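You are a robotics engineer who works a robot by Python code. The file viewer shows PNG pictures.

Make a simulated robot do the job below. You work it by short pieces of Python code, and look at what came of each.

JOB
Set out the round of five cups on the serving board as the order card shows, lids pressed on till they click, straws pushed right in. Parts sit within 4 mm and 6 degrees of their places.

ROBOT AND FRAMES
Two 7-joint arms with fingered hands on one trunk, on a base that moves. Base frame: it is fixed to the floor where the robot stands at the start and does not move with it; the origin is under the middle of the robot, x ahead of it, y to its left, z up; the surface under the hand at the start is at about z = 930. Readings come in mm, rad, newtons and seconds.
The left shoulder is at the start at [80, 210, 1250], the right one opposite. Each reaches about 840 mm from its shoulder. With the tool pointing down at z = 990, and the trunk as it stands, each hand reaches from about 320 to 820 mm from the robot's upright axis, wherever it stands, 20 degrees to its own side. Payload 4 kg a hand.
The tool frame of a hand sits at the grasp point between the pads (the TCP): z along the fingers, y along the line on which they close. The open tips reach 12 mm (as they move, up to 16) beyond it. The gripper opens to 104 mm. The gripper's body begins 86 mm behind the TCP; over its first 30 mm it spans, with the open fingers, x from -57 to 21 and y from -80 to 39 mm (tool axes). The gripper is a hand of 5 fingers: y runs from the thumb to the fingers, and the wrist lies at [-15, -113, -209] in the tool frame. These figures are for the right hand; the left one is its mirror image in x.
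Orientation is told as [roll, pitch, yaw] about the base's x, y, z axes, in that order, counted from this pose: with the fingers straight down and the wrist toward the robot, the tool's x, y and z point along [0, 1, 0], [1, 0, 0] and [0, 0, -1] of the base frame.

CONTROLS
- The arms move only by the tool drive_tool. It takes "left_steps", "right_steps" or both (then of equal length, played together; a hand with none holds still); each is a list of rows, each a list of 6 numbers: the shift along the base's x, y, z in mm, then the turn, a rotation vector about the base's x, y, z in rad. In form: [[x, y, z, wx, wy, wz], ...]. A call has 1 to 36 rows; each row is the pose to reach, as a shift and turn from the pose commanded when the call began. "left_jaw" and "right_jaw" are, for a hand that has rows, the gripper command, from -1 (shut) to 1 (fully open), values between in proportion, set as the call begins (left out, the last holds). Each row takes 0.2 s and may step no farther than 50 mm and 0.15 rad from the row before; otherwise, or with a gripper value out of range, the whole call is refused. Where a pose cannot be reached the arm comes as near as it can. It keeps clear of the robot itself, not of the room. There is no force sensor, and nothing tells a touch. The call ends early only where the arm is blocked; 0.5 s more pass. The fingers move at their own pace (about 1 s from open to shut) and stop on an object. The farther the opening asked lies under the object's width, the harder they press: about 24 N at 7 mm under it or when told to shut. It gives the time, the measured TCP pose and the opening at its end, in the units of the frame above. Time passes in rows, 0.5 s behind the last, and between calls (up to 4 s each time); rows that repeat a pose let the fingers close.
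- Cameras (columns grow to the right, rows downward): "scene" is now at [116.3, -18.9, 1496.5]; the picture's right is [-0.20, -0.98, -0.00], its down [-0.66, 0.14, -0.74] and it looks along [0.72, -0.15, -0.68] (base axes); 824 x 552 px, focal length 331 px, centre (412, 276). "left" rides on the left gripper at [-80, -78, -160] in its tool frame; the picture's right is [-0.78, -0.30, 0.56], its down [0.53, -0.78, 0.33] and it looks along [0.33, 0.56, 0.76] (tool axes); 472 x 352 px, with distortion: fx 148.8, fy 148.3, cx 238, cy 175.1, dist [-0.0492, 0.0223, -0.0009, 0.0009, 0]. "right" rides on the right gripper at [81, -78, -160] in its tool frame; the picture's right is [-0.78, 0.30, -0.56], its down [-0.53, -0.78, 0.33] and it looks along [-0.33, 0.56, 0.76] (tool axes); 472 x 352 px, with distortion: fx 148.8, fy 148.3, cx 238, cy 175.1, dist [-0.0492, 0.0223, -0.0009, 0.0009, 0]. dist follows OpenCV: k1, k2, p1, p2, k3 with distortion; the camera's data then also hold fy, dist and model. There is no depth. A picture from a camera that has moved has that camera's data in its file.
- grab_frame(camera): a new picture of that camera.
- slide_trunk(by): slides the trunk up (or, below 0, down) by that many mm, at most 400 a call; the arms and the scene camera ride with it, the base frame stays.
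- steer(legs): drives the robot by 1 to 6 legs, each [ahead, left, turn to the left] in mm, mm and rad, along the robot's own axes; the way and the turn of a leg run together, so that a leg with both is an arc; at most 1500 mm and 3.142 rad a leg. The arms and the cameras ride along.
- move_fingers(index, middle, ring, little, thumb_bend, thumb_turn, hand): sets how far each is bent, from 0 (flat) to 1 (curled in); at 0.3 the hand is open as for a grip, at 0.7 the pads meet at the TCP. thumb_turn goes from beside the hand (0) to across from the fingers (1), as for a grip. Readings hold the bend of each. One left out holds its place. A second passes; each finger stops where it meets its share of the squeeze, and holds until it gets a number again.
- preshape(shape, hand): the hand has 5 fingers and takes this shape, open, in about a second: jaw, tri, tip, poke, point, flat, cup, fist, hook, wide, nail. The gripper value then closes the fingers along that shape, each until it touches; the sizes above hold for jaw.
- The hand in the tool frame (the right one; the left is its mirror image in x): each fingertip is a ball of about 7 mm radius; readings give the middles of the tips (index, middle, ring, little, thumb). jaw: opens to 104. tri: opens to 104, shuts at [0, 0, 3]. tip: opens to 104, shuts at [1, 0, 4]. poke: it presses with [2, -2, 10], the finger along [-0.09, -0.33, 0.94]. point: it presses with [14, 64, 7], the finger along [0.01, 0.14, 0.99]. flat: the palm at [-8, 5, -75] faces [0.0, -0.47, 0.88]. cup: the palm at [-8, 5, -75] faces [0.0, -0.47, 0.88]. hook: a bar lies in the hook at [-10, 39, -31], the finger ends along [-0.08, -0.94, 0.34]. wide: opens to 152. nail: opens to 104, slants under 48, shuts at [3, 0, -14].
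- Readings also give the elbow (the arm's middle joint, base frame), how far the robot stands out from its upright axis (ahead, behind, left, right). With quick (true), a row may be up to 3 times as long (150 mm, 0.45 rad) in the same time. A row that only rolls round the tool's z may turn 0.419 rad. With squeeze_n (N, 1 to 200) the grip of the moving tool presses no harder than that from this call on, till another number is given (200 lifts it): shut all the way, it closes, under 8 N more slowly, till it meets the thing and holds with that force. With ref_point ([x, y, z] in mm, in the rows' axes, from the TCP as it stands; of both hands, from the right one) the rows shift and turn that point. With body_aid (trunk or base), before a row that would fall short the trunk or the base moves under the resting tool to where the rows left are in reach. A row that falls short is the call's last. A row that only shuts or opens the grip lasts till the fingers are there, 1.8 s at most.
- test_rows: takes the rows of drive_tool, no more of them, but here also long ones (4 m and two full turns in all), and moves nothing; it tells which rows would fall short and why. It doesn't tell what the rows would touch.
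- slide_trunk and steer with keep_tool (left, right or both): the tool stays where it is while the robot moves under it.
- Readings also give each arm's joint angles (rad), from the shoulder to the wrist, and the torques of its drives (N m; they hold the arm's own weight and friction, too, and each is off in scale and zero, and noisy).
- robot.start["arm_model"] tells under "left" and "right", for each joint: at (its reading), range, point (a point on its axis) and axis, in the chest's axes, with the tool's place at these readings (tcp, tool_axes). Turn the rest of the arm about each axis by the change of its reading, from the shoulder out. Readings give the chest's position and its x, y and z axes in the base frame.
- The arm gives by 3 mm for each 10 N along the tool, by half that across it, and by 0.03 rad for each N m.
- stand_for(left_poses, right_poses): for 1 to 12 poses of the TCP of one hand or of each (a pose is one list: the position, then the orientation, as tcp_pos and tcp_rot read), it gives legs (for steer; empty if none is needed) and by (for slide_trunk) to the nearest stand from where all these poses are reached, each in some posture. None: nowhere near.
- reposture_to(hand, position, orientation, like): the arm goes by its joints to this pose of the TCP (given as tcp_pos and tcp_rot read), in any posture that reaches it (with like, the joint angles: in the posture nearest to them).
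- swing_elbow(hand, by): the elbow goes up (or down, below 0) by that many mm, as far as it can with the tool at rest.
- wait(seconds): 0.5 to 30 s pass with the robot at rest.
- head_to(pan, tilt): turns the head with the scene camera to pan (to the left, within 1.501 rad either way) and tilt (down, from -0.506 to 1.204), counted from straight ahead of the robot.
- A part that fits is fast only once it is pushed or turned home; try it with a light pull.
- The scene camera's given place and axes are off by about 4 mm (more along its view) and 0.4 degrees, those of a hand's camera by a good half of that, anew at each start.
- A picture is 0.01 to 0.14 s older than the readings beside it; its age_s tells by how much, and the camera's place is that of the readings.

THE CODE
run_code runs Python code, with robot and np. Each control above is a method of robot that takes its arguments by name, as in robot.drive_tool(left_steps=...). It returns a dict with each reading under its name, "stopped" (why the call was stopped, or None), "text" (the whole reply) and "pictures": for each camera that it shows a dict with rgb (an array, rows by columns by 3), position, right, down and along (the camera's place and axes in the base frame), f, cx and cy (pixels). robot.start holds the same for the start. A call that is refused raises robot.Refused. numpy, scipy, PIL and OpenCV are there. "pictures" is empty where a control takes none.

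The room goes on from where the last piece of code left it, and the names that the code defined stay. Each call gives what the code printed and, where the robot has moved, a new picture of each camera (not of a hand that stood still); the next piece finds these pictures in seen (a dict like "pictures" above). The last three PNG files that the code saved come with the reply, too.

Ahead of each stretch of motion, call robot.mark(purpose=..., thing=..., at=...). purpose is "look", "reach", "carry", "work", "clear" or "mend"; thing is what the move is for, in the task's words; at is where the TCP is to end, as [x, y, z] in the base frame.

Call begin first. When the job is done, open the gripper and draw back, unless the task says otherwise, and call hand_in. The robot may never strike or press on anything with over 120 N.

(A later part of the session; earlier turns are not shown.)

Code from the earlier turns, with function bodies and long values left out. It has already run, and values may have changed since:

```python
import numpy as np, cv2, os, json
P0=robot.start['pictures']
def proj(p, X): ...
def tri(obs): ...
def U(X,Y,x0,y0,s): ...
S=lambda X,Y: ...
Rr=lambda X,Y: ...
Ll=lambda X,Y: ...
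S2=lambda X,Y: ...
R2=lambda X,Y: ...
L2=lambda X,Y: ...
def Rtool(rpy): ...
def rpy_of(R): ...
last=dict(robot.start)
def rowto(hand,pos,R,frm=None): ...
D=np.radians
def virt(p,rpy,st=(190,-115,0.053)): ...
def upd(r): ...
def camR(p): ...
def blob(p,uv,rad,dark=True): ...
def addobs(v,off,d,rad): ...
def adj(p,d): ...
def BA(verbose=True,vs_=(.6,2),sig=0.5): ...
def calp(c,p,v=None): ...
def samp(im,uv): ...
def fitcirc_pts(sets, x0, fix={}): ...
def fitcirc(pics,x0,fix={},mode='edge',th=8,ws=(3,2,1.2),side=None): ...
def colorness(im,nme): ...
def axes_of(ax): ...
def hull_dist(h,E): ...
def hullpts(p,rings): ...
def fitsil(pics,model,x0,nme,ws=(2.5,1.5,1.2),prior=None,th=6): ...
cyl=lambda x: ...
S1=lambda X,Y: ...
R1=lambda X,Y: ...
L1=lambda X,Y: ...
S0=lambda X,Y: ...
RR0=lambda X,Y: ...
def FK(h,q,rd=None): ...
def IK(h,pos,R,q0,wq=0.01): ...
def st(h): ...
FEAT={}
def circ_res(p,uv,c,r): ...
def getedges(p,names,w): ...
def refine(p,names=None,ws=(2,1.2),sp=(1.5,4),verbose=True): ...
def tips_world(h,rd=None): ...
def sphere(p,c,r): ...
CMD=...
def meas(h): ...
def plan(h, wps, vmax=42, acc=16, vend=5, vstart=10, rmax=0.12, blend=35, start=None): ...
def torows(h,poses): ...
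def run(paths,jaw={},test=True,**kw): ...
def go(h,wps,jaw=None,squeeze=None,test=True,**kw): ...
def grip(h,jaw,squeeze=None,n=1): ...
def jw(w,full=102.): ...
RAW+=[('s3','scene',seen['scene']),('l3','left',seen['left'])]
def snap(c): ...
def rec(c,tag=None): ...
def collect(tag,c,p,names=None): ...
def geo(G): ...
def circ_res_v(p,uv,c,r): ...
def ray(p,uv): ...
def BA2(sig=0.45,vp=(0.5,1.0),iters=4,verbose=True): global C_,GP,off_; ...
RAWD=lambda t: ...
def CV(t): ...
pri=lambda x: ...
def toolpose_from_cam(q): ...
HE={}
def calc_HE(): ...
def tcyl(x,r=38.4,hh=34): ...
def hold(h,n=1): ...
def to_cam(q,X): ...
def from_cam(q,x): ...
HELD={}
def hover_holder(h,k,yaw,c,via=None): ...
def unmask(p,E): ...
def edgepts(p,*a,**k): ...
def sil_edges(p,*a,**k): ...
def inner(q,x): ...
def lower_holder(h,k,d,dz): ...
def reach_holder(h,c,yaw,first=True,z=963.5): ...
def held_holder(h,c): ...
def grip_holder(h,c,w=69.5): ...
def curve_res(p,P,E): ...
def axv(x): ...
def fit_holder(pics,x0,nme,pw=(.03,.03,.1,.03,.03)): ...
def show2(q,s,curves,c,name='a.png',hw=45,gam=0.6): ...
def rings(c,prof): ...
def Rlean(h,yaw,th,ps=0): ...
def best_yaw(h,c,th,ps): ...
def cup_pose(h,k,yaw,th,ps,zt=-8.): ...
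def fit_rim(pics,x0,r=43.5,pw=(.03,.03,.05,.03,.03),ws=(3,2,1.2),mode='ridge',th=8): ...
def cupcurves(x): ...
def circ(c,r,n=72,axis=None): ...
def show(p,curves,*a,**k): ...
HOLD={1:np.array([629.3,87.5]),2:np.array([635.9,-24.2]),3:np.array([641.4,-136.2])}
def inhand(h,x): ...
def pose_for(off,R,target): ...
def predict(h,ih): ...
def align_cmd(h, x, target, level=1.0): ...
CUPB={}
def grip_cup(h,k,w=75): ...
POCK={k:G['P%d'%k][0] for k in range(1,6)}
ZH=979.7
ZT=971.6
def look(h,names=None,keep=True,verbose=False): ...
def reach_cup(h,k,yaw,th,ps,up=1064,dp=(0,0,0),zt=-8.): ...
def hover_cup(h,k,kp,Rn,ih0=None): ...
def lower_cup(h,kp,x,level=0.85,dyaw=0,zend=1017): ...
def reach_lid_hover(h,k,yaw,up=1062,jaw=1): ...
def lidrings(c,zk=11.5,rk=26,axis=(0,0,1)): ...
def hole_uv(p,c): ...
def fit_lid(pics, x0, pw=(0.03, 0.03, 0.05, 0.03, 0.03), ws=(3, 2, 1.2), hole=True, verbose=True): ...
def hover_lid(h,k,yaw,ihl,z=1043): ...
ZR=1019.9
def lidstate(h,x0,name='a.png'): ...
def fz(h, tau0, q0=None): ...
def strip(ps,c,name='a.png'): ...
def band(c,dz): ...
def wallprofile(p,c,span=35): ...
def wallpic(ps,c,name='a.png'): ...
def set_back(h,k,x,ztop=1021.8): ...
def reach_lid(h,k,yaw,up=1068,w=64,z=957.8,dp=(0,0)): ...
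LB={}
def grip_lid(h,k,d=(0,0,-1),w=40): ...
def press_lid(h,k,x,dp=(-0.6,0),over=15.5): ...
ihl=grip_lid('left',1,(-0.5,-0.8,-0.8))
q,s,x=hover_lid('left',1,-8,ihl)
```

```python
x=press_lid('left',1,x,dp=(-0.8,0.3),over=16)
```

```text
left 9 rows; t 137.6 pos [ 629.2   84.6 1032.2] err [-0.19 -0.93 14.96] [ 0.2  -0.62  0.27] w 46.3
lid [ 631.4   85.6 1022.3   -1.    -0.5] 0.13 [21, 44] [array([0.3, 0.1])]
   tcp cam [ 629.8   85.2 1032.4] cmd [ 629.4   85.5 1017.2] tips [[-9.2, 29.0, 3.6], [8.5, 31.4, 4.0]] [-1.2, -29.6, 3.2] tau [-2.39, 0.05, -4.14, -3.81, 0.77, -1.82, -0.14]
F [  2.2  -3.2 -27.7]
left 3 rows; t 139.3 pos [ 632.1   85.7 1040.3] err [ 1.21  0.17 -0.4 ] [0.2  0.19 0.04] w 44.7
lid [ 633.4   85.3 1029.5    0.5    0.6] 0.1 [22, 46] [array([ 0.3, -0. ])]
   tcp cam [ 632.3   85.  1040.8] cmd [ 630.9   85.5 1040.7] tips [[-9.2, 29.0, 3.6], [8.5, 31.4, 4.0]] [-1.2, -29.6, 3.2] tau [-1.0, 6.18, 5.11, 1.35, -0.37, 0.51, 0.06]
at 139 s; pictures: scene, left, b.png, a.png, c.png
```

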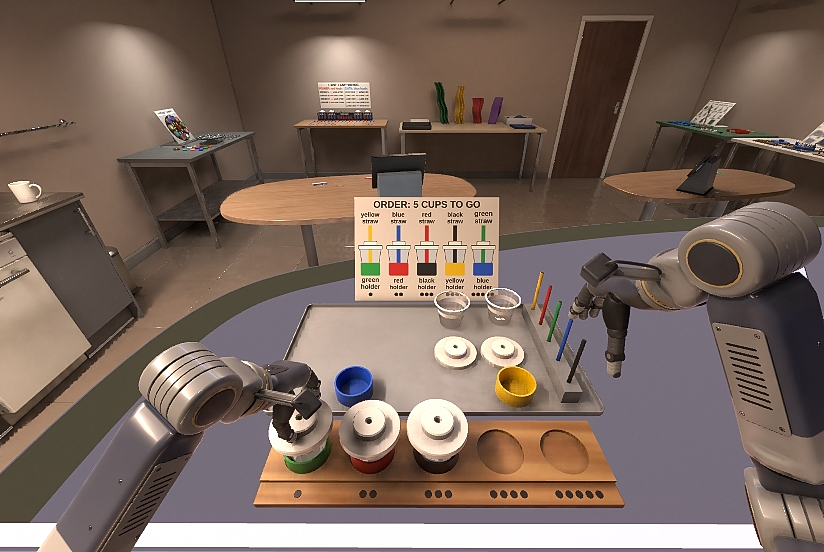

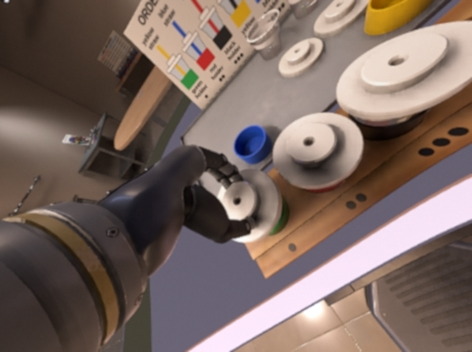

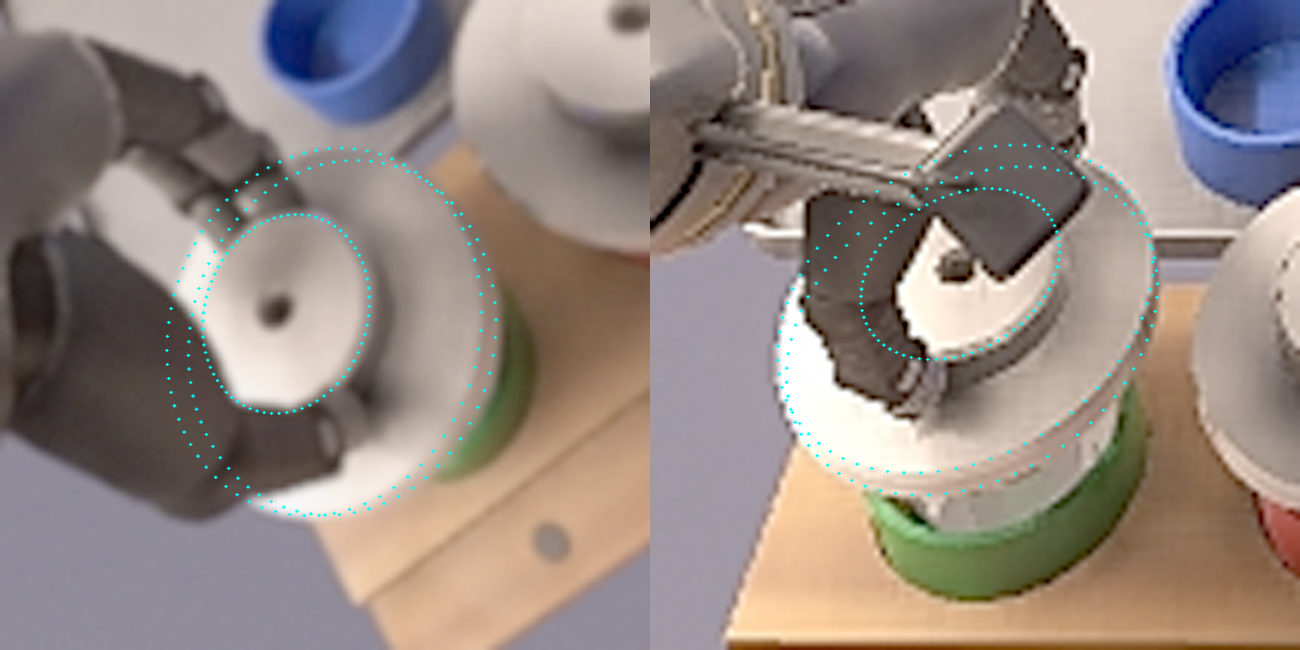

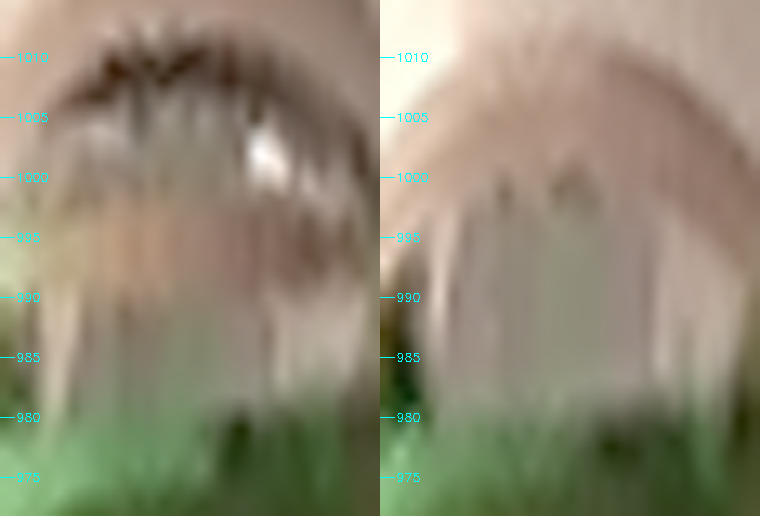

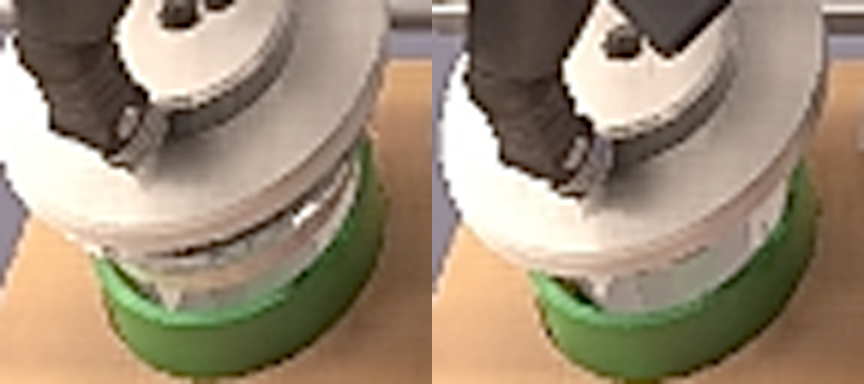

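```python
def vcam(h,p,R):
    Rtc,ttc=HE[h]; M=R@Rtc; q=dict(calp(h,P0[h])); q['position']=p+R@ttc; q['right'],q['down'],q['along']=M.T; return q
for yaw in (-40,-55,-70):
    v=vcam('left',np.array([665,250,1075.]),Rtool([0,0,D(yaw)])); print(yaw,v['position'],np.round(proj(v,[[*POCK[k][:2],1045] for k in range(1,6)])).tolist())
x=set_back('left',1,x+[-0.5,0,0,0,0])
robot.mark(purpose='clear',thing='lid 1',at=[665,250,1075])
p=CMD['left'][0]
run({'left':hold('left')+plan('left',[([p[0],p[1],1075],None),([665,250,1075],Rtool([0,0,D(-50)]))],blend=20)},{'left':jw(66)}); st('left')
q=look('left'); s=look('scene')
for k in (1,2,3):
    LB[k]=fit_lid([q,s],[*HOLD[k],1023.2,0,0],pw=(.05,.05,.05,.1,.1),hole='all'); print('  pocket',POCK[k])
```

```text
-40 [ 551.5  238.9 1233.2] [[312.0, 108.0], [333.0, 46.0], [355.0, -13.0], [384.0, -83.0], [424.0, -174.0]]
-55 [ 552.5  268.7 1233.2] [[285.0, 107.0], [288.0, 59.0], [291.0, 22.0], [295.0, -11.0], [298.0, -40.0]]
-70 [ 561.1  297.2 1233.2] [[261.0, 112.0], [254.0, 75.0], [250.0, 48.0], [246.0, 28.0], [243.0, 12.0]]
left 2 rows; t 140.0 pos [ 629.1   85.5 1033.8] err [ 0.63 -0.74  0.81] [ 0.07  0.1  -0.08] w 44.9
lid [ 630.5   86.5 1023.4   -0.    -0.5] 0.13 [24, 46] [array([0.3, 0.1])]
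   tcp cam [ 629.2   86.2 1034.3] cmd [ 628.5   86.2 1033. ] tips [[-9.2, 29.0, 3.6], [8.5, 31.4, 4.0]] [-1.2, -29.6, 3.2] tau [-0.42, 5.67, 4.28, 0.95, -0.17, 0.2, 0.02]
left 10 rows; t 143.2 pos [ 666.   249.8 1073.3] err [ 1.  -0.2 -1.7] [-0.27 -0.3  -0.02] w 67.3
left t 143.2 pos [666.0, 249.8, 1073.3] rot [  0.06  -0.4  -50.02] w 67.3 elbow [367.9, 330.6, 1095.5] chest z 1250.3
   tips [[-8.1, 40.1, 4.1], [8.3, 41.2, 4.0], [24.6, -6.9, -54.8], [37.2, -8.4, -61.8], [0.4, -42.8, 2.5]] bend [0.44, 0.44, 0.95, 0.96, 0.45, 0.99]
   q [1.025, 1.07, -0.716, 1.445, 1.349, -1.782, -0.764] tau [-1.41, 10.03, 5.94, 2.2, 0.39, 0.33, 0.13]
lid [ 630.4   86.8 1022.8   -1.1    0.9] 0.17 [62, 83] [array([ 0.8, -0.3]), array([ 0.3, -0.1])]
  pocket [631.8  86.3 950.4]
lid [ 636.8  -25.9 1022.6   -1.2    1.9] 0.17 [70, 77] [array([0.8, 0. ]), array([0.1, 0. ])]
  pocket [637.1 -25.5 950.4]
lid [ 644.4 -136.5 1022.8   -0.5    2.4] 0.19 [64, 78] [array([0.7, 0.1]), array([0.4, 0.2])]
  pocket [ 642.4 -137.4  950.4]
at 143 s; pictures: scene, left, b.png
```

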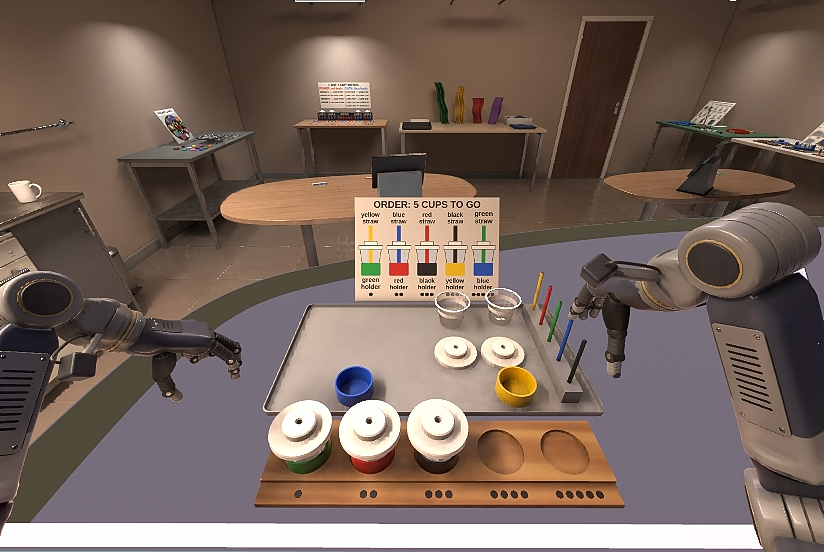

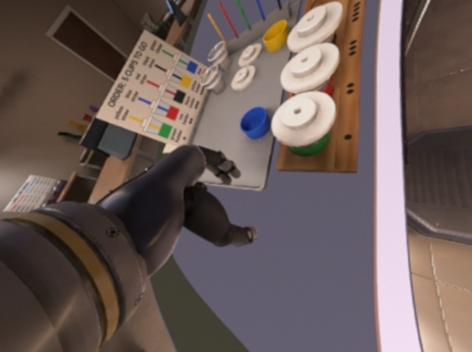

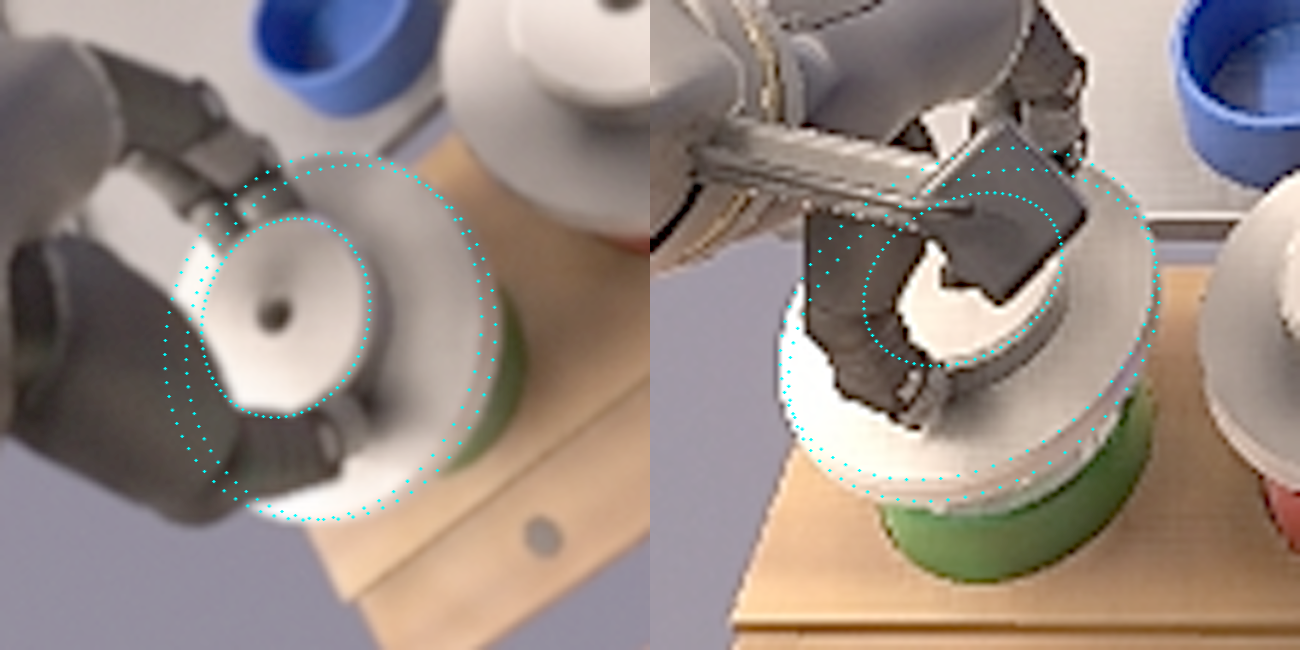

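```python
HT={}
for nme,c in (('yellow',(785.5,-303.3)),('blue',(769.3,32.3))):
    x,e,n=inner([s,q],[*c,ZT]); HT[nme]=x[:2]; print(nme,x,e,n)
robot.mark(purpose='reach',thing='yellow holder',at=[785.5,-303.3,965])
upd(robot.preshape(shape='tri',hand='right')); st('right')
CMD['right']=meas('right')
Rn=Rtool([0,0,D(5)]); c=HT['yellow']
go('right',[([745,-303,1125],Rn),([c[0],c[1],1030],None),([c[0],c[1],965],None,20)],jaw=jw(94),blend=30); st('right')
q=look('right'); s=look('scene'); print('tcp by cam',toolpose_from_cam(q)[0],q['d'],len(q['E']),inner([q],[*c,ZT]))
show2(q,s,[sphere(q,t,7) for t in tips_world('right')[[0,1,4]]]+tcyl([*c,ZT,0,0],hh=36),np.r_[c,960],hw=40)
```

```text
yellow [ 785.3 -303.7  971.6   35.5] 0.13 102
blue [770.   31.6 971.6  35.5] 0.23 126
right t 144.1 pos [695.0, -361.3, 1174.6] rot [-0.17  0.06  2.75] w 102.1 elbow [480.0, -507.6, 1131.5] chest z 1250.3
   tips [[8.8, 57.6, 3.3], [-9.5, 59.0, 3.6], [-25.9, -7.4, -53.7], [-35.1, -9.1, -57.1], [0.4, -59.1, 2.2]] bend [0.31, 0.3, 0.94, 0.93, 0.3, 0.97]
   q [0.759, 1.211, -0.59, 1.826, 0.843, -2.012, 0.408] tau [0.64, 11.75, 4.49, 0.88, -0.38, 0.8, -0.18]
right 10 rows; t 147.4 pos [ 784.  -305.4  967.3] err [-1.34 -1.72  2.3 ] [-0.06 -0.   -0.13] w 96.0
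right t 147.4 pos [784.0, -305.4, 967.3] rot [-0.06  0.    4.87] w 96.0 elbow [439.4, -481.8, 1055.8] chest z 1250.2
   tips [[8.5, 54.8, 4.0], [-9.2, 55.4, 3.0], [-25.4, -6.6, -55.7], [-35.3, -8.0, -61.7], [-0.1, -56.3, 3.3]] bend [0.32, 0.33, 0.95, 0.96, 0.33, 0.98]
   q [0.763, 0.897, -1.079, 1.562, 0.565, -1.351, 0.419] tau [0.08, 10.52, 5.17, 3.74, -0.47, 0.9, -0.11]
tcp by cam [ 782.9 -305.9  966.3] [-0.8 -1.   1.8] 6 (array([ 785.2, -303.7,  971.6,   35.5]), np.float64(0.09), 44)
at 147 s; pictures: scene, right, a.png
```

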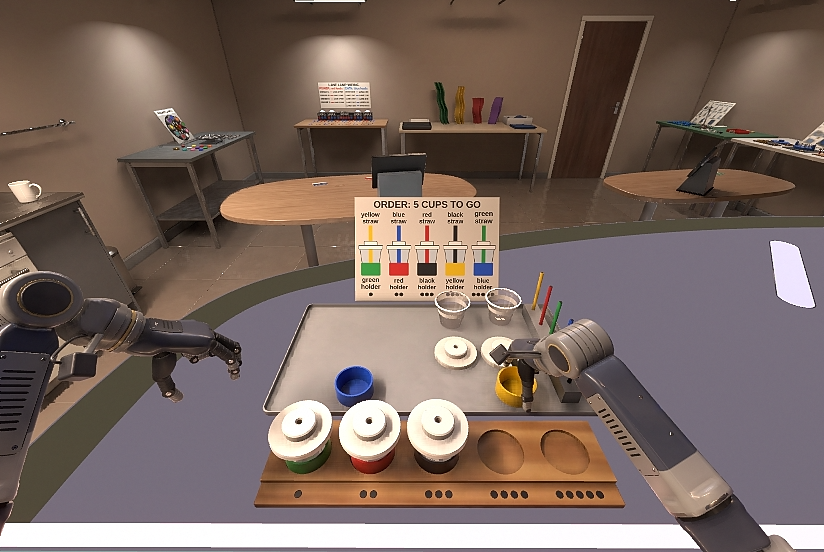

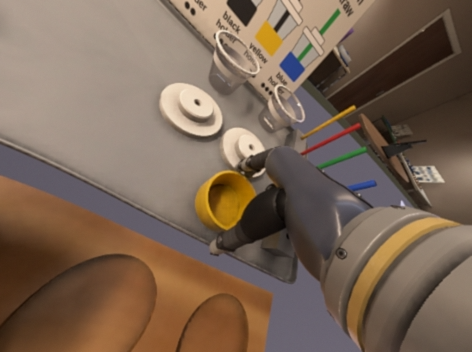

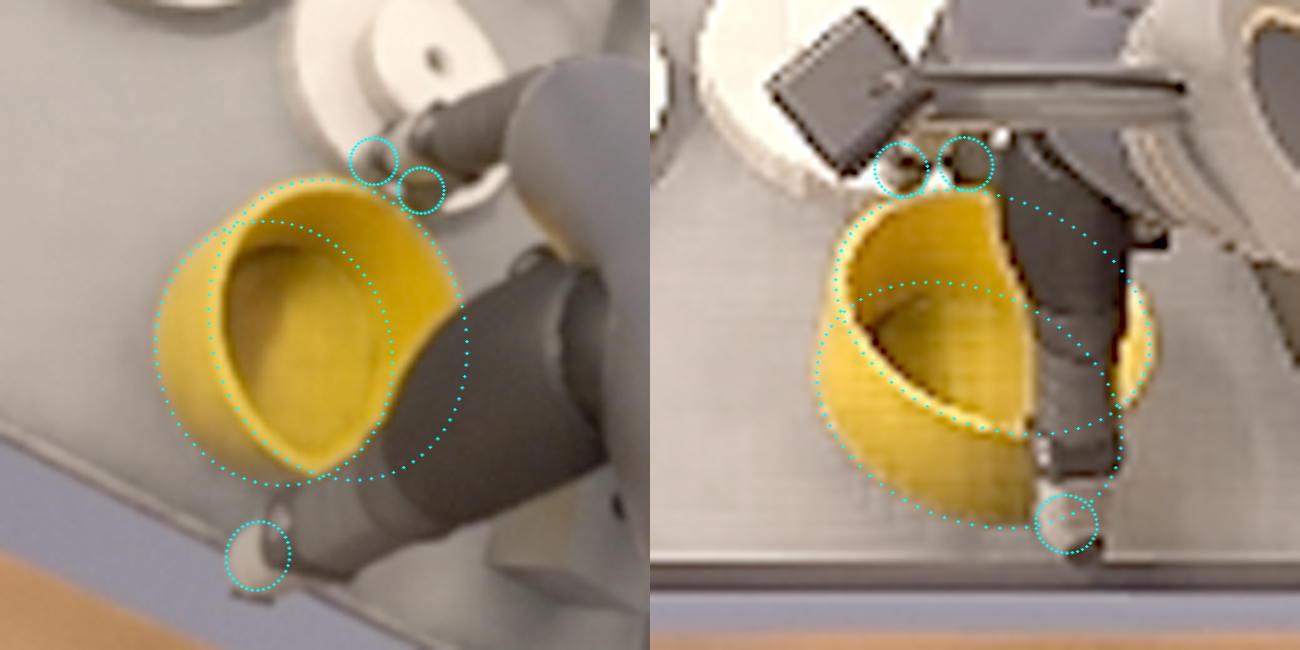

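```python
def held_holder(h,c):
    q=look(h); s=look('scene'); x,e,n=inner([q,s],[c[0],c[1],ZT]); print('held at',x,e,n,'tcp',toolpose_from_cam(q)[0],last[h+'_fingertips'])
    if np.linalg.norm(x[:2]-c[:2])>3: raise RuntimeError('moved')
    HELD[h]=inhand(h,[*x[:3],0,0]); return x
def hover_holder(h,k,yaw,nme,via=None,zc=1021):
    p0,Rc=CMD[h]; Rn=Rtool([0,0,D(yaw)]); t=pose_for(HELD[h][0],Rn,[*POCK[k][:2],993])
    robot.mark(purpose='carry',thing=nme+' holder',at=[float(v) for v in t-[0,0,13]])
    go(h,[([p0[0],p0[1],zc],None)]+(via or [])+[([t[0],t[1],zc],Rn),(t,None,16)],blend=26); st(h)
    q=look(h); s=look('scene'); x0=predict(h,HELD[h]); print('pred',x0,'pocket',POCK[k],len(q['E']),q['d'])
    x=fit_holder([q,s],x0,nme,pw=(.05,.05,.2,.1,.1))
    show2(q,s,tcyl(x,hh=36)+[(circ(POCK[k],40),(255,255,0))],x[:3]-[0,0,15]); return x
def lower_holder(h,k,x,dp=(0,0)):
    b=x[:3]-30*axv(x); c=CMD[h][0]+[POCK[k][0]-b[0]+dp[0],POCK[k][1]-b[1]+dp[1],0]; dz=ZH-x[2]-1.2
    go(h,[([c[0],c[1],c[2]-3],None),([c[0],c[1],c[2]+dz],None)],vmax=7,blend=2)
    q=look(h); s=look('scene'); x=fitcirc([q,s],[*POCK[k][:2],ZH,35.5],fix={3:35.5},ws=(1.5,1.0),mode='dark_in',th=5); print('seen',x,POCK[k])
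    show2(q,s,tcyl([*POCK[k][:2],ZH,0,0],hh=29),np.r_[POCK[k][:2],965]); HOLD[k]=x[0][:2]
go('right',[(CMD['right'][0]+[1.3,1.6,-2],None)])
x=grip_holder('right',HT['yellow'])
x=hover_holder('right',4,5,'yellow')
```

```text
right 1 rows; t 148.1 pos [ 784.1 -303.6  964.8] err [-2.54 -1.52  1.8 ] [-0.07  0.11 -0.13] w 96.0
right 1 rows; t 149.2 pos [ 783.9 -303.7  964.9] err [-2.74 -1.62  1.9 ] [-0.06 -0.   -0.13] w 73.0
held at [ 784.9 -303.2  971.6   35.5] 0.11 87 tcp [ 783.7 -303.9  964.3] [[8.7, 43.6, 3.4], [-9.3, 43.5, 4.7], [-25.0, -6.9, -58.6], [-36.7, -7.8, -64.9], [-0.5, -42.3, 3.1]]
right 9 rows; t 151.5 pos [ 643.3 -249.7  986.6] err [-3.44  0.06  0.3 ] [-0.07  0.11 -0.13] w 71.4
right t 151.5 pos [643.3, -249.7, 986.6] rot [-0.06  0.11  4.87] w 71.4 elbow [393.0, -476.1, 1020.2] chest z 1250.1
   tips [[8.7, 43.6, 3.4], [-8.0, 42.7, 3.9], [-25.4, -5.9, -64.2], [-36.5, -5.5, -70.6], [0.3, -44.9, 3.5]] bend [0.41, 0.42, 1.0, 1.0, 0.43, 0.99]
   q [0.894, 0.721, -1.278, 2.114, 0.4, -1.672, 0.665] tau [0.97, 7.56, 4.66, 3.49, -0.59, 0.68, -0.23]
pred [ 644.3 -249.2  993.3    0.2    0. ] pocket [ 647.7 -249.3  950.4] 18 [ 0.4 -0.9  1.2]
holder [ 643.  -249.3  994.7   -0.5   -2.4] bottom [ 643.2 -248.5  958.8] 0.15 226
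at 151 s; pictures: scene, right, a.png
```

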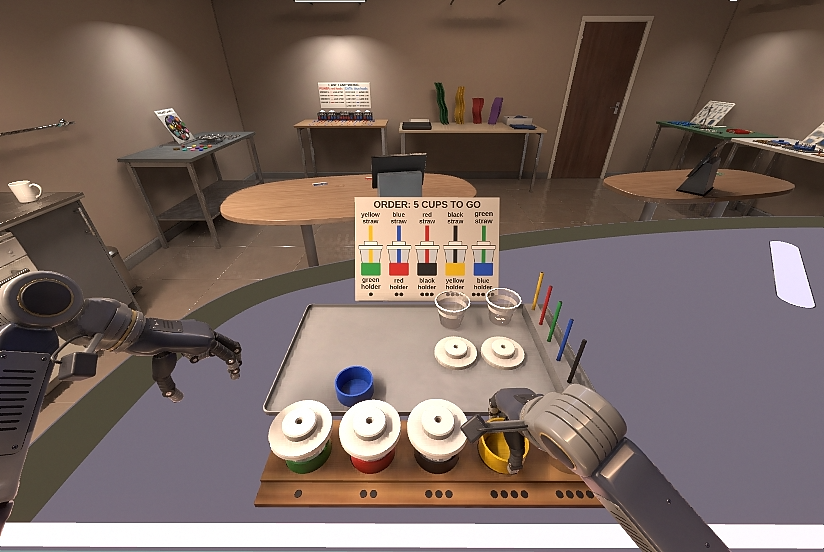

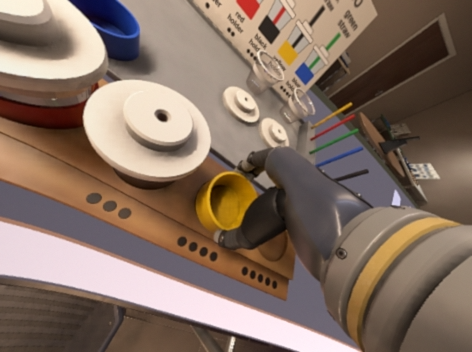

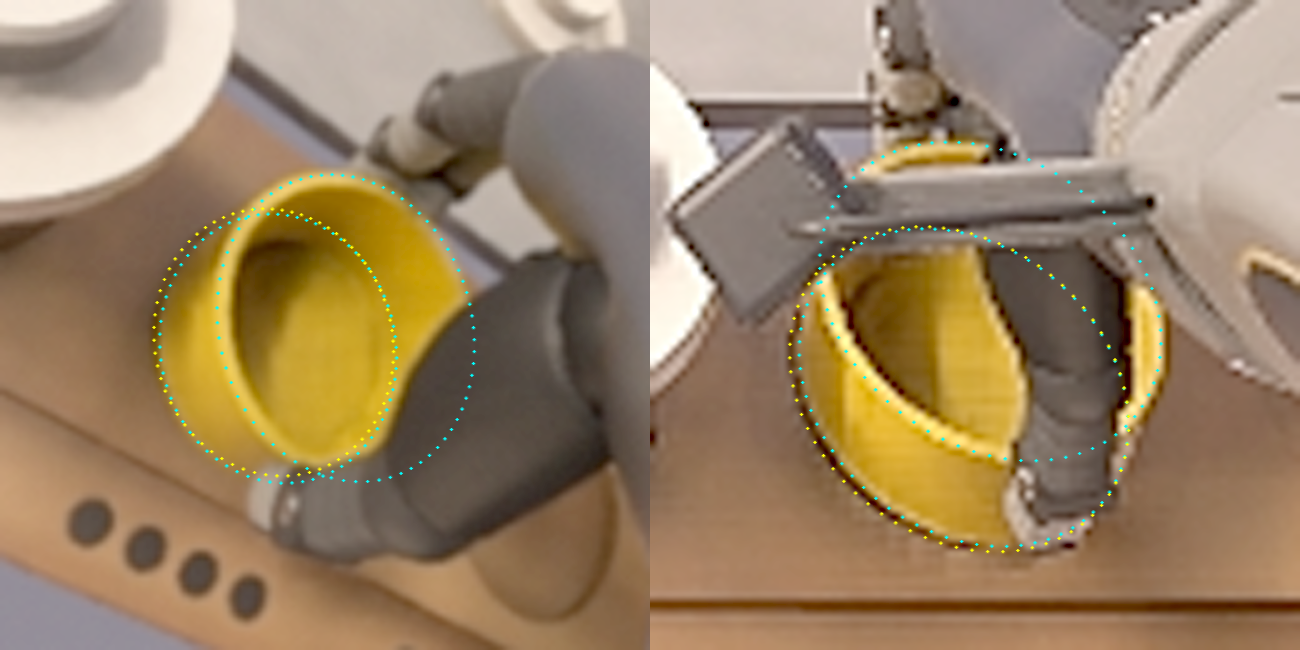

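```python
CMD['right']=(CMD['right'][0]+[-2.5,-1.0,1.2],CMD['right'][1])
lower_holder('right',4,x,dp=(-0.6,0)); del FEAT['P4']
# plan the reach to the blue holder past the lidded cups
c=HT['blue']
for yaw in (25,35,45):
    R=Rtool([0,0,D(yaw)]); qq,e=IK('right',np.array([*c,965]),R,np.array(last['right_joint angles'])); pts=FK('right',qq)[2]
    with np.printoptions(precision=2): print(yaw,qq,round(e,1),pts[3],pts[5],'thumb',np.r_[c,965]+R@[0,-62,-30],'thumb base',np.r_[c,965]+R@[0,-80,-86])
```

```text
right 3 rows; t 152.6 pos [ 648.1 -250.6  973. ] err [-0.11  0.83  1.75] [ 0.07 -0.11 -0.13] w 72.0
seen (array([ 648. , -249.5,  979.2,   35.5]), np.float64(0.11), 85) [ 647.7 -249.3  950.4]
25 [-0.1   1.13 -1.1   1.07  0.57 -1.21  0.67] 0.0 [ 544.26 -295.08 1116.01] [ 673.52  -29.92 1174.24] thumb [713.82   5.4  995.  ] thumb base [ 697.51   -2.2  1051.  ]
35 [-0.06  1.13 -1.09  1.07  0.68 -1.14  0.44] 0.0 [ 544.24 -304.36 1114.84] [ 685.68  -45.75 1174.24] thumb [719.23  -3.96 995.  ] thumb base [ 704.48  -14.28 1051.  ]
45 [-0.05  1.13 -1.06  1.04  0.81 -1.1   0.19] 0.0 [ 544.12 -309.01 1114.28] [ 700.4   -59.23 1174.24] thumb [726.17 -12.24 995.  ] thumb base [ 713.45  -24.96 1051.  ]
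at 153 s; pictures: scene, right, a.png
```

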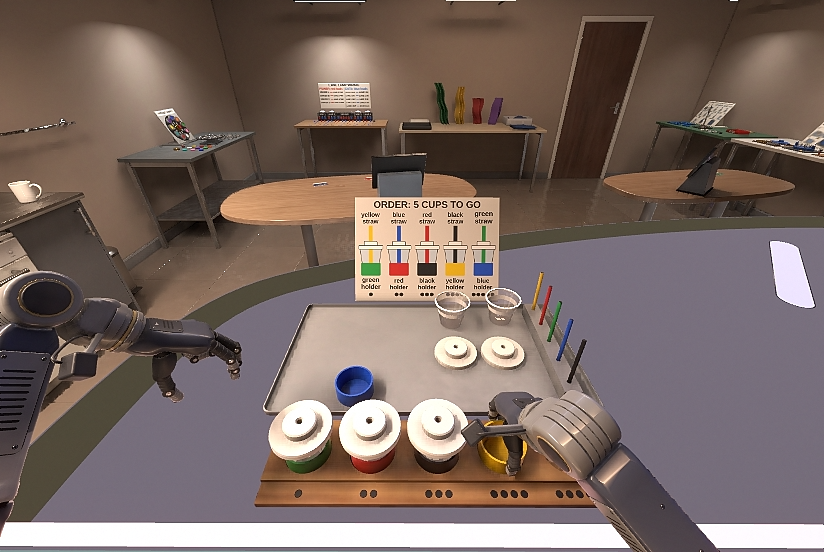

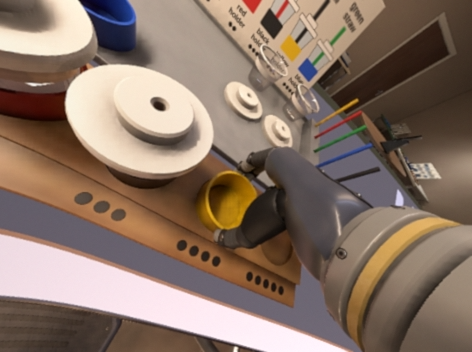

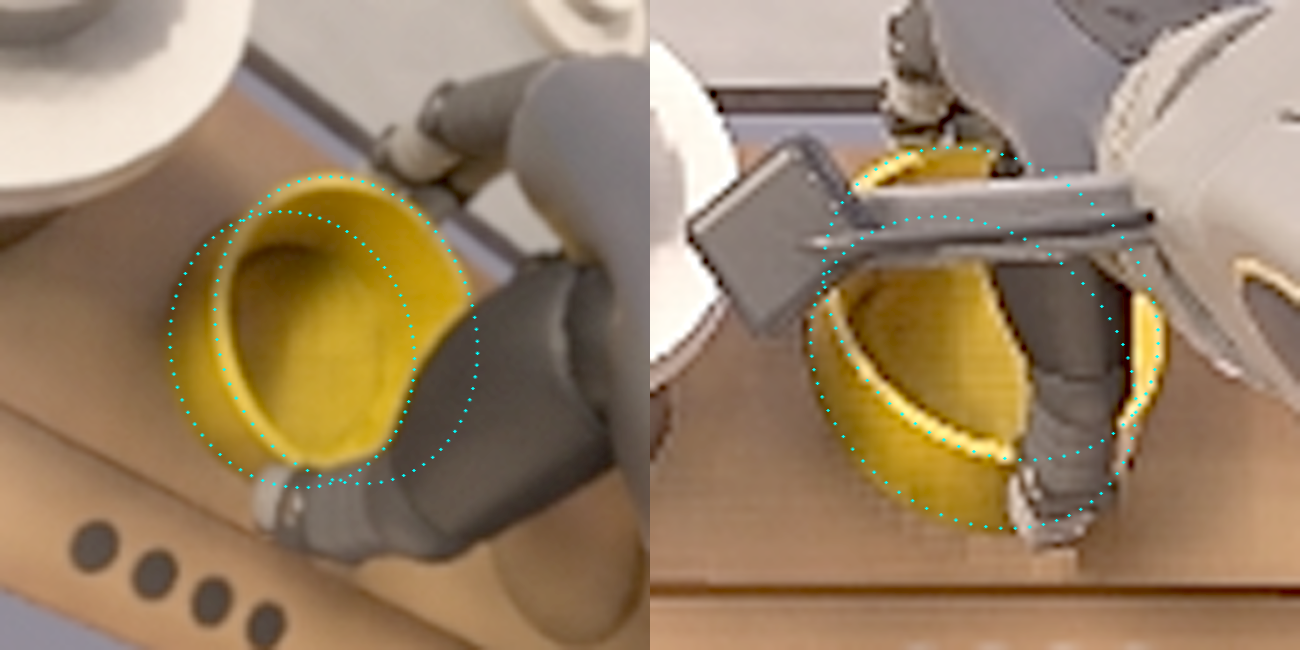

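```python
robot.mark(purpose='reach',thing='blue holder',at=[770,32,965])
p=CMD['right'][0]; c=np.array([769.6,32.0]); Rn=Rtool([0,0,D(42)])
path=hold('right')+plan('right',[([p[0],p[1],1030],None),([735,-180,1058],Rtool([0,0,D(18)])),([c[0],c[1],1040],Rn),([c[0],c[1],964.5],None,20)],blend=30)
run({'right':path},{'right':jw(93)}); st('right')
q=look('right'); s=look('scene'); print('tcp by cam',toolpose_from_cam(q)[0],q['d'],len(q['E']),inner([q],[*c,ZT]))
show2(q,s,[sphere(q,t,7) for t in tips_world('right')[[0,1,4]]]+tcyl([*c,ZT,0,0],hh=36),np.r_[c,960],hw=40)
```

```text
right 16 rows; t 157.2 pos [770.7  33.1 962.8] err [ 1.1  1.1 -1.7] [ 0.17  0.23 -0.17] w 94.8
right t 157.2 pos [770.7, 33.1, 962.8] rot [ 0.29  0.06 41.83] w 94.8 elbow [543.9, -308.1, 1111.6] chest z 1248.6
   tips [[8.9, 54.1, 4.3], [-8.1, 54.6, 4.6], [-24.9, -6.7, -55.5], [-35.6, -8.3, -62.4], [0.6, -56.1, 3.2]] bend [0.33, 0.34, 0.95, 0.96, 0.33, 0.98]
   q [-0.054, 1.124, -1.063, 1.058, 0.759, -1.117, 0.284] tau [0.98, 14.25, 5.74, 4.21, -0.29, 0.73, -0.21]
  (unrefined right 0 [0. 0. 0.] [-0.  0. -0.] )
tcp by cam [771.1  32.9 962.5] [0. 0. 0.] 0 (array([769.4,  31.6, 971.6,  35.5]), np.float64(0.1), 32)
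at 157 s; pictures: scene, right, a.png
```

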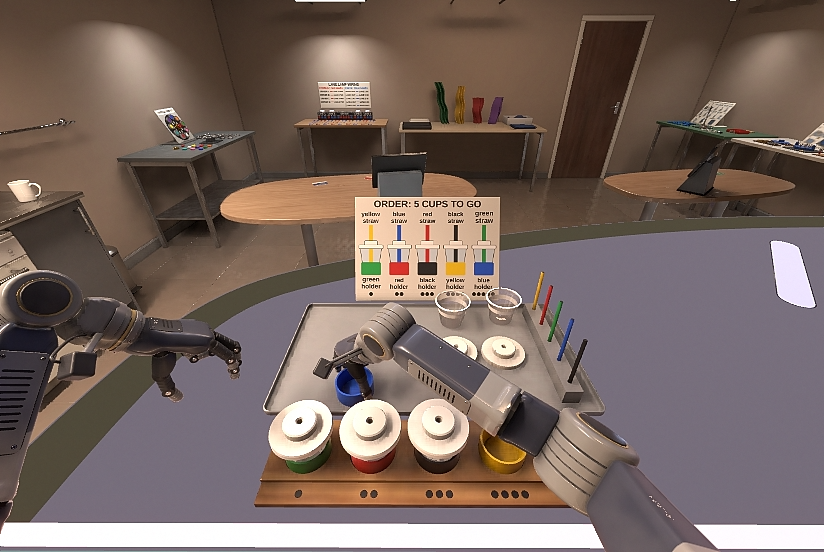

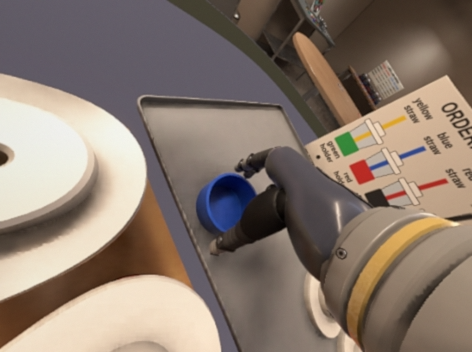

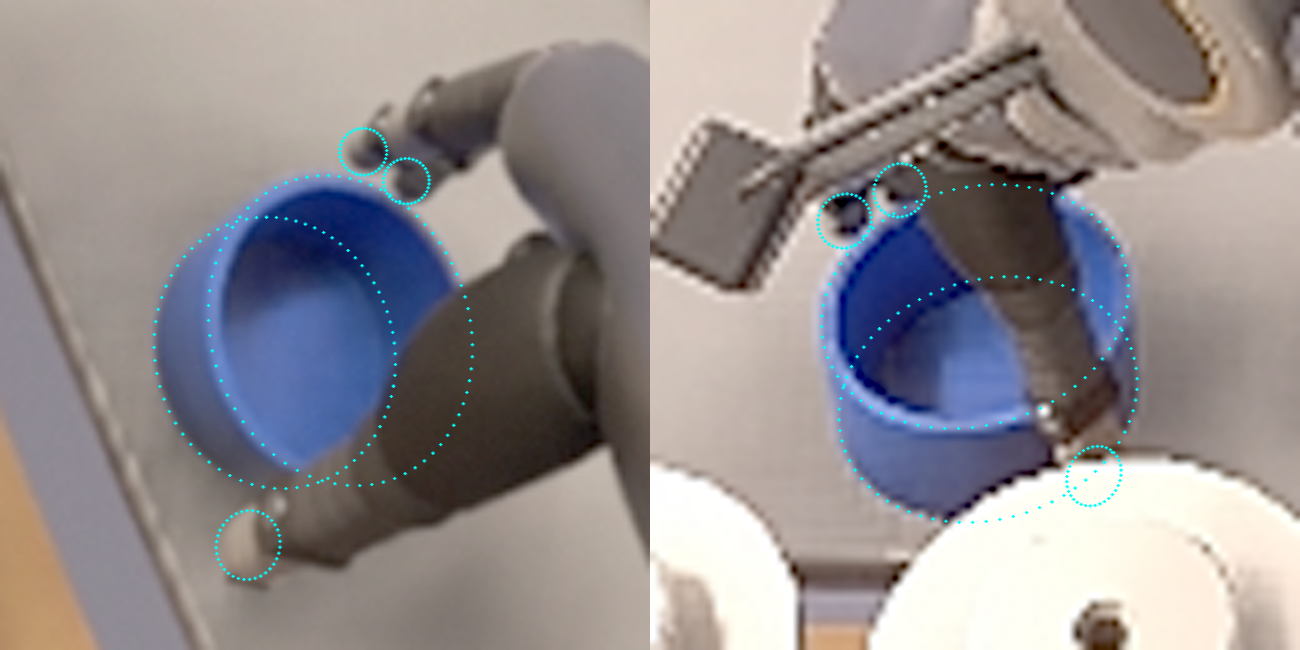

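```python
x=grip_holder('right',np.array([769.4,31.7]))
x=hover_holder('right',5,5,'blue',via=[([768,-205,1042],Rtool([0,0,D(20)]))],zc=1035)
```

```text
right 1 rows; t 158.5 pos [771.   32.7 963.2] err [ 1.4  0.7 -1.3] [0.13 0.2  0.34] w 71.7
  (unrefined right 0 [0. 0. 0.] [-0.  0. -0.] )
held at [771.8  33.3 971.6  35.5] 0.23 61 tcp [771.2  33.6 963.1] [[9.2, 43.8, 4.2], [-8.4, 43.9, 4.1], [-23.7, -7.0, -60.9], [-36.0, -6.9, -65.9], [-0.1, -42.9, 2.5]]
right 17 rows; t 162.4 pos [ 653.6 -365.   983.7] err [ 1.55 -3.84 -0.9 ] [0.38 0.26 0.04] w 71.1
right t 162.4 pos [653.6, -365.0, 983.7] rot [0.4  0.23 5.04] w 71.1 elbow [324.9, -492.2, 1008.3] chest z 1250.8
   tips [[9.2, 43.8, 4.2], [-9.0, 45.5, 3.7], [-25.1, -6.0, -60.4], [-36.2, -8.1, -65.3], [-0.3, -44.6, 2.7]] bend [0.41, 0.41, 0.99, 0.99, 0.43, 0.99]
   q [1.239, 0.654, -1.157, 2.047, 0.588, -1.567, 0.237] tau [0.7, 7.5, 4.51, 4.65, -0.23, 0.82, -0.15]
pred [ 654.7 -365.   992.1    0.3   -0.3] pocket [ 653.1 -361.1  950.4] 14 [-0.5 -2.3  0.5]
holder [ 654.1 -365.1  992.3   -0.2   -5.1] bottom [ 654.1 -363.3  956.3] 0.16 209
at 162 s; pictures: scene, right, a.png
```

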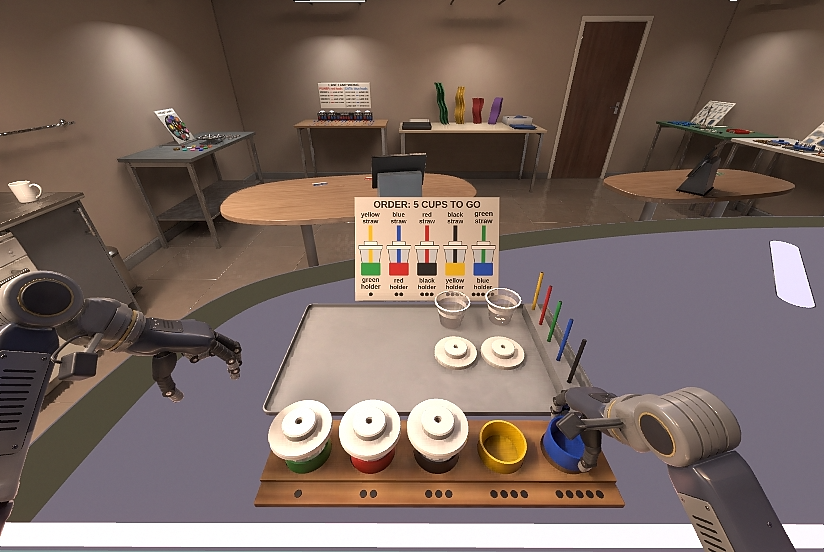

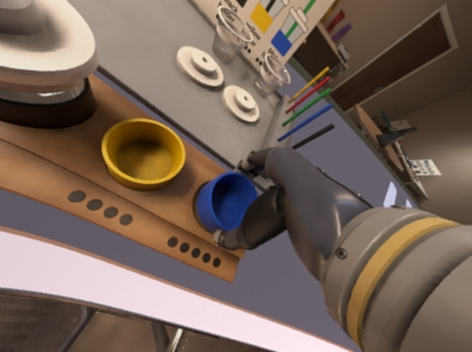

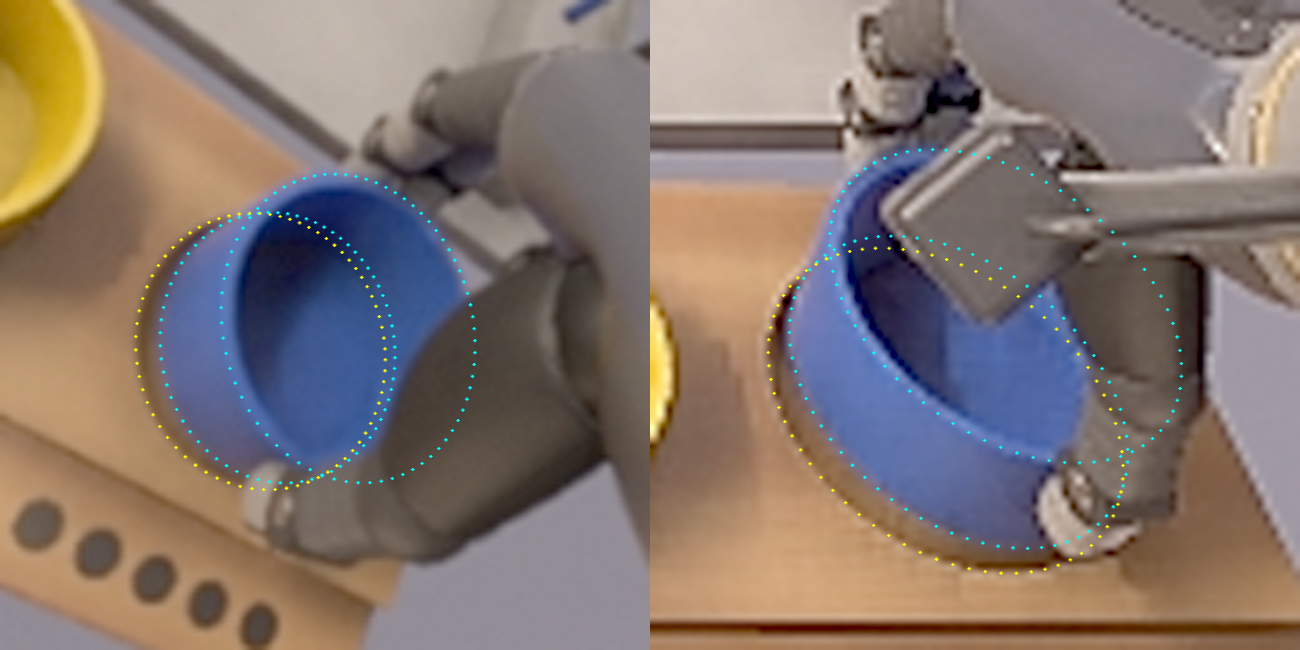

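```python
lower_holder('right',5,x,dp=(0.4,-1.0)); del FEAT['P5']
BA2(verbose=False) if False else None
for k,th,ps in [(5,-28,9),(4,24,7),(4,-28,9)]:
    d,yaw,p,w=best_yaw('right',FEAT['C%d'%k]['c'],th,ps); R=Rlean('right',yaw,th,ps)
    qq,e=IK('right',p,R,np.array([0.1,1.3,-0.8,0.4,0.5,-0.8,0.4]))
    with np.printoptions(precision=2): print(k,round(d),yaw,p,w,qq,round(e,1),FK('right',qq)[2][3],'cam',p+R@HE['right'][1])
    print(robot.test_rows(right_steps=[rowto('right',CMD['right'][0]+[0,0,60],CMD['right'][1],CMD['right']),rowto('right',p+[0,0,60],R,CMD['right']),rowto('right',p,R,CMD['right'])])['text'][:200])
```

```text
right 3 rows; t 163.4 pos [ 651.8 -359.8  969.5] err [ 0.41 -0.08 -1.32] [0.39 0.15 0.04] w 70.6
seen (array([ 652.9, -361.6,  979.4,   35.5]), np.float64(0.09), 80) [ 653.1 -361.1  950.4]
5 591 30 [1027.71 -316.28  999.94] [ 862.66 -313.56 1171.48] [ 0.13  1.35 -0.78  0.25  0.68 -0.6  -0.52] 0.0 [ 564.37 -355.1  1171.03] cam [ 875.08 -237.47 1092.72]
every row is in reach
right fingertips at the last pose, as now bent (base frame): [[1064.0, -289.0, 999.0], [1071.0, -302.0, 1006.0], [1012.0, -321.0, 1059.0], [1013.0, -328.0, 1069.0], [992.0, -339.
4 583 -25 [1008.18 -177.91  999.66] [ 844.4  -210.45 1169.34] [-0.01  1.29 -0.76  0.37  0.39 -0.76  1.01] 0.0 [ 562.1  -314.11 1155.7 ] cam [ 921.27 -131.47 1168.2 ]
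every row is in reach
right fingertips at the last pose, as now bent (base frame): [[1052.0, -188.0, 1005.0], [1048.0, -203.0, 997.0], [979.0, -215.0, 1039.0], [972.0, -226.0, 1040.0], [970.0, -159.0,
4 585 41 [1009.3  -182.59  999.94] [ 846.77 -211.42 1171.48] [-0.01  1.32 -0.83  0.34  0.69 -0.63 -0.48] 0.0 [ 564.53 -316.18 1163.24] cam [ 844.44 -134.35 1092.72]
every row is in reach
right fingertips at the last pose, as now bent (base frame): [[1039.0, -149.0, 999.0], [1049.0, -161.0, 1006.0], [995.0, -191.0, 1059.0], [997.0, -197.0, 1069.0], [978.0, -212.0,
at 163 s; pictures: scene, right, a.png
```

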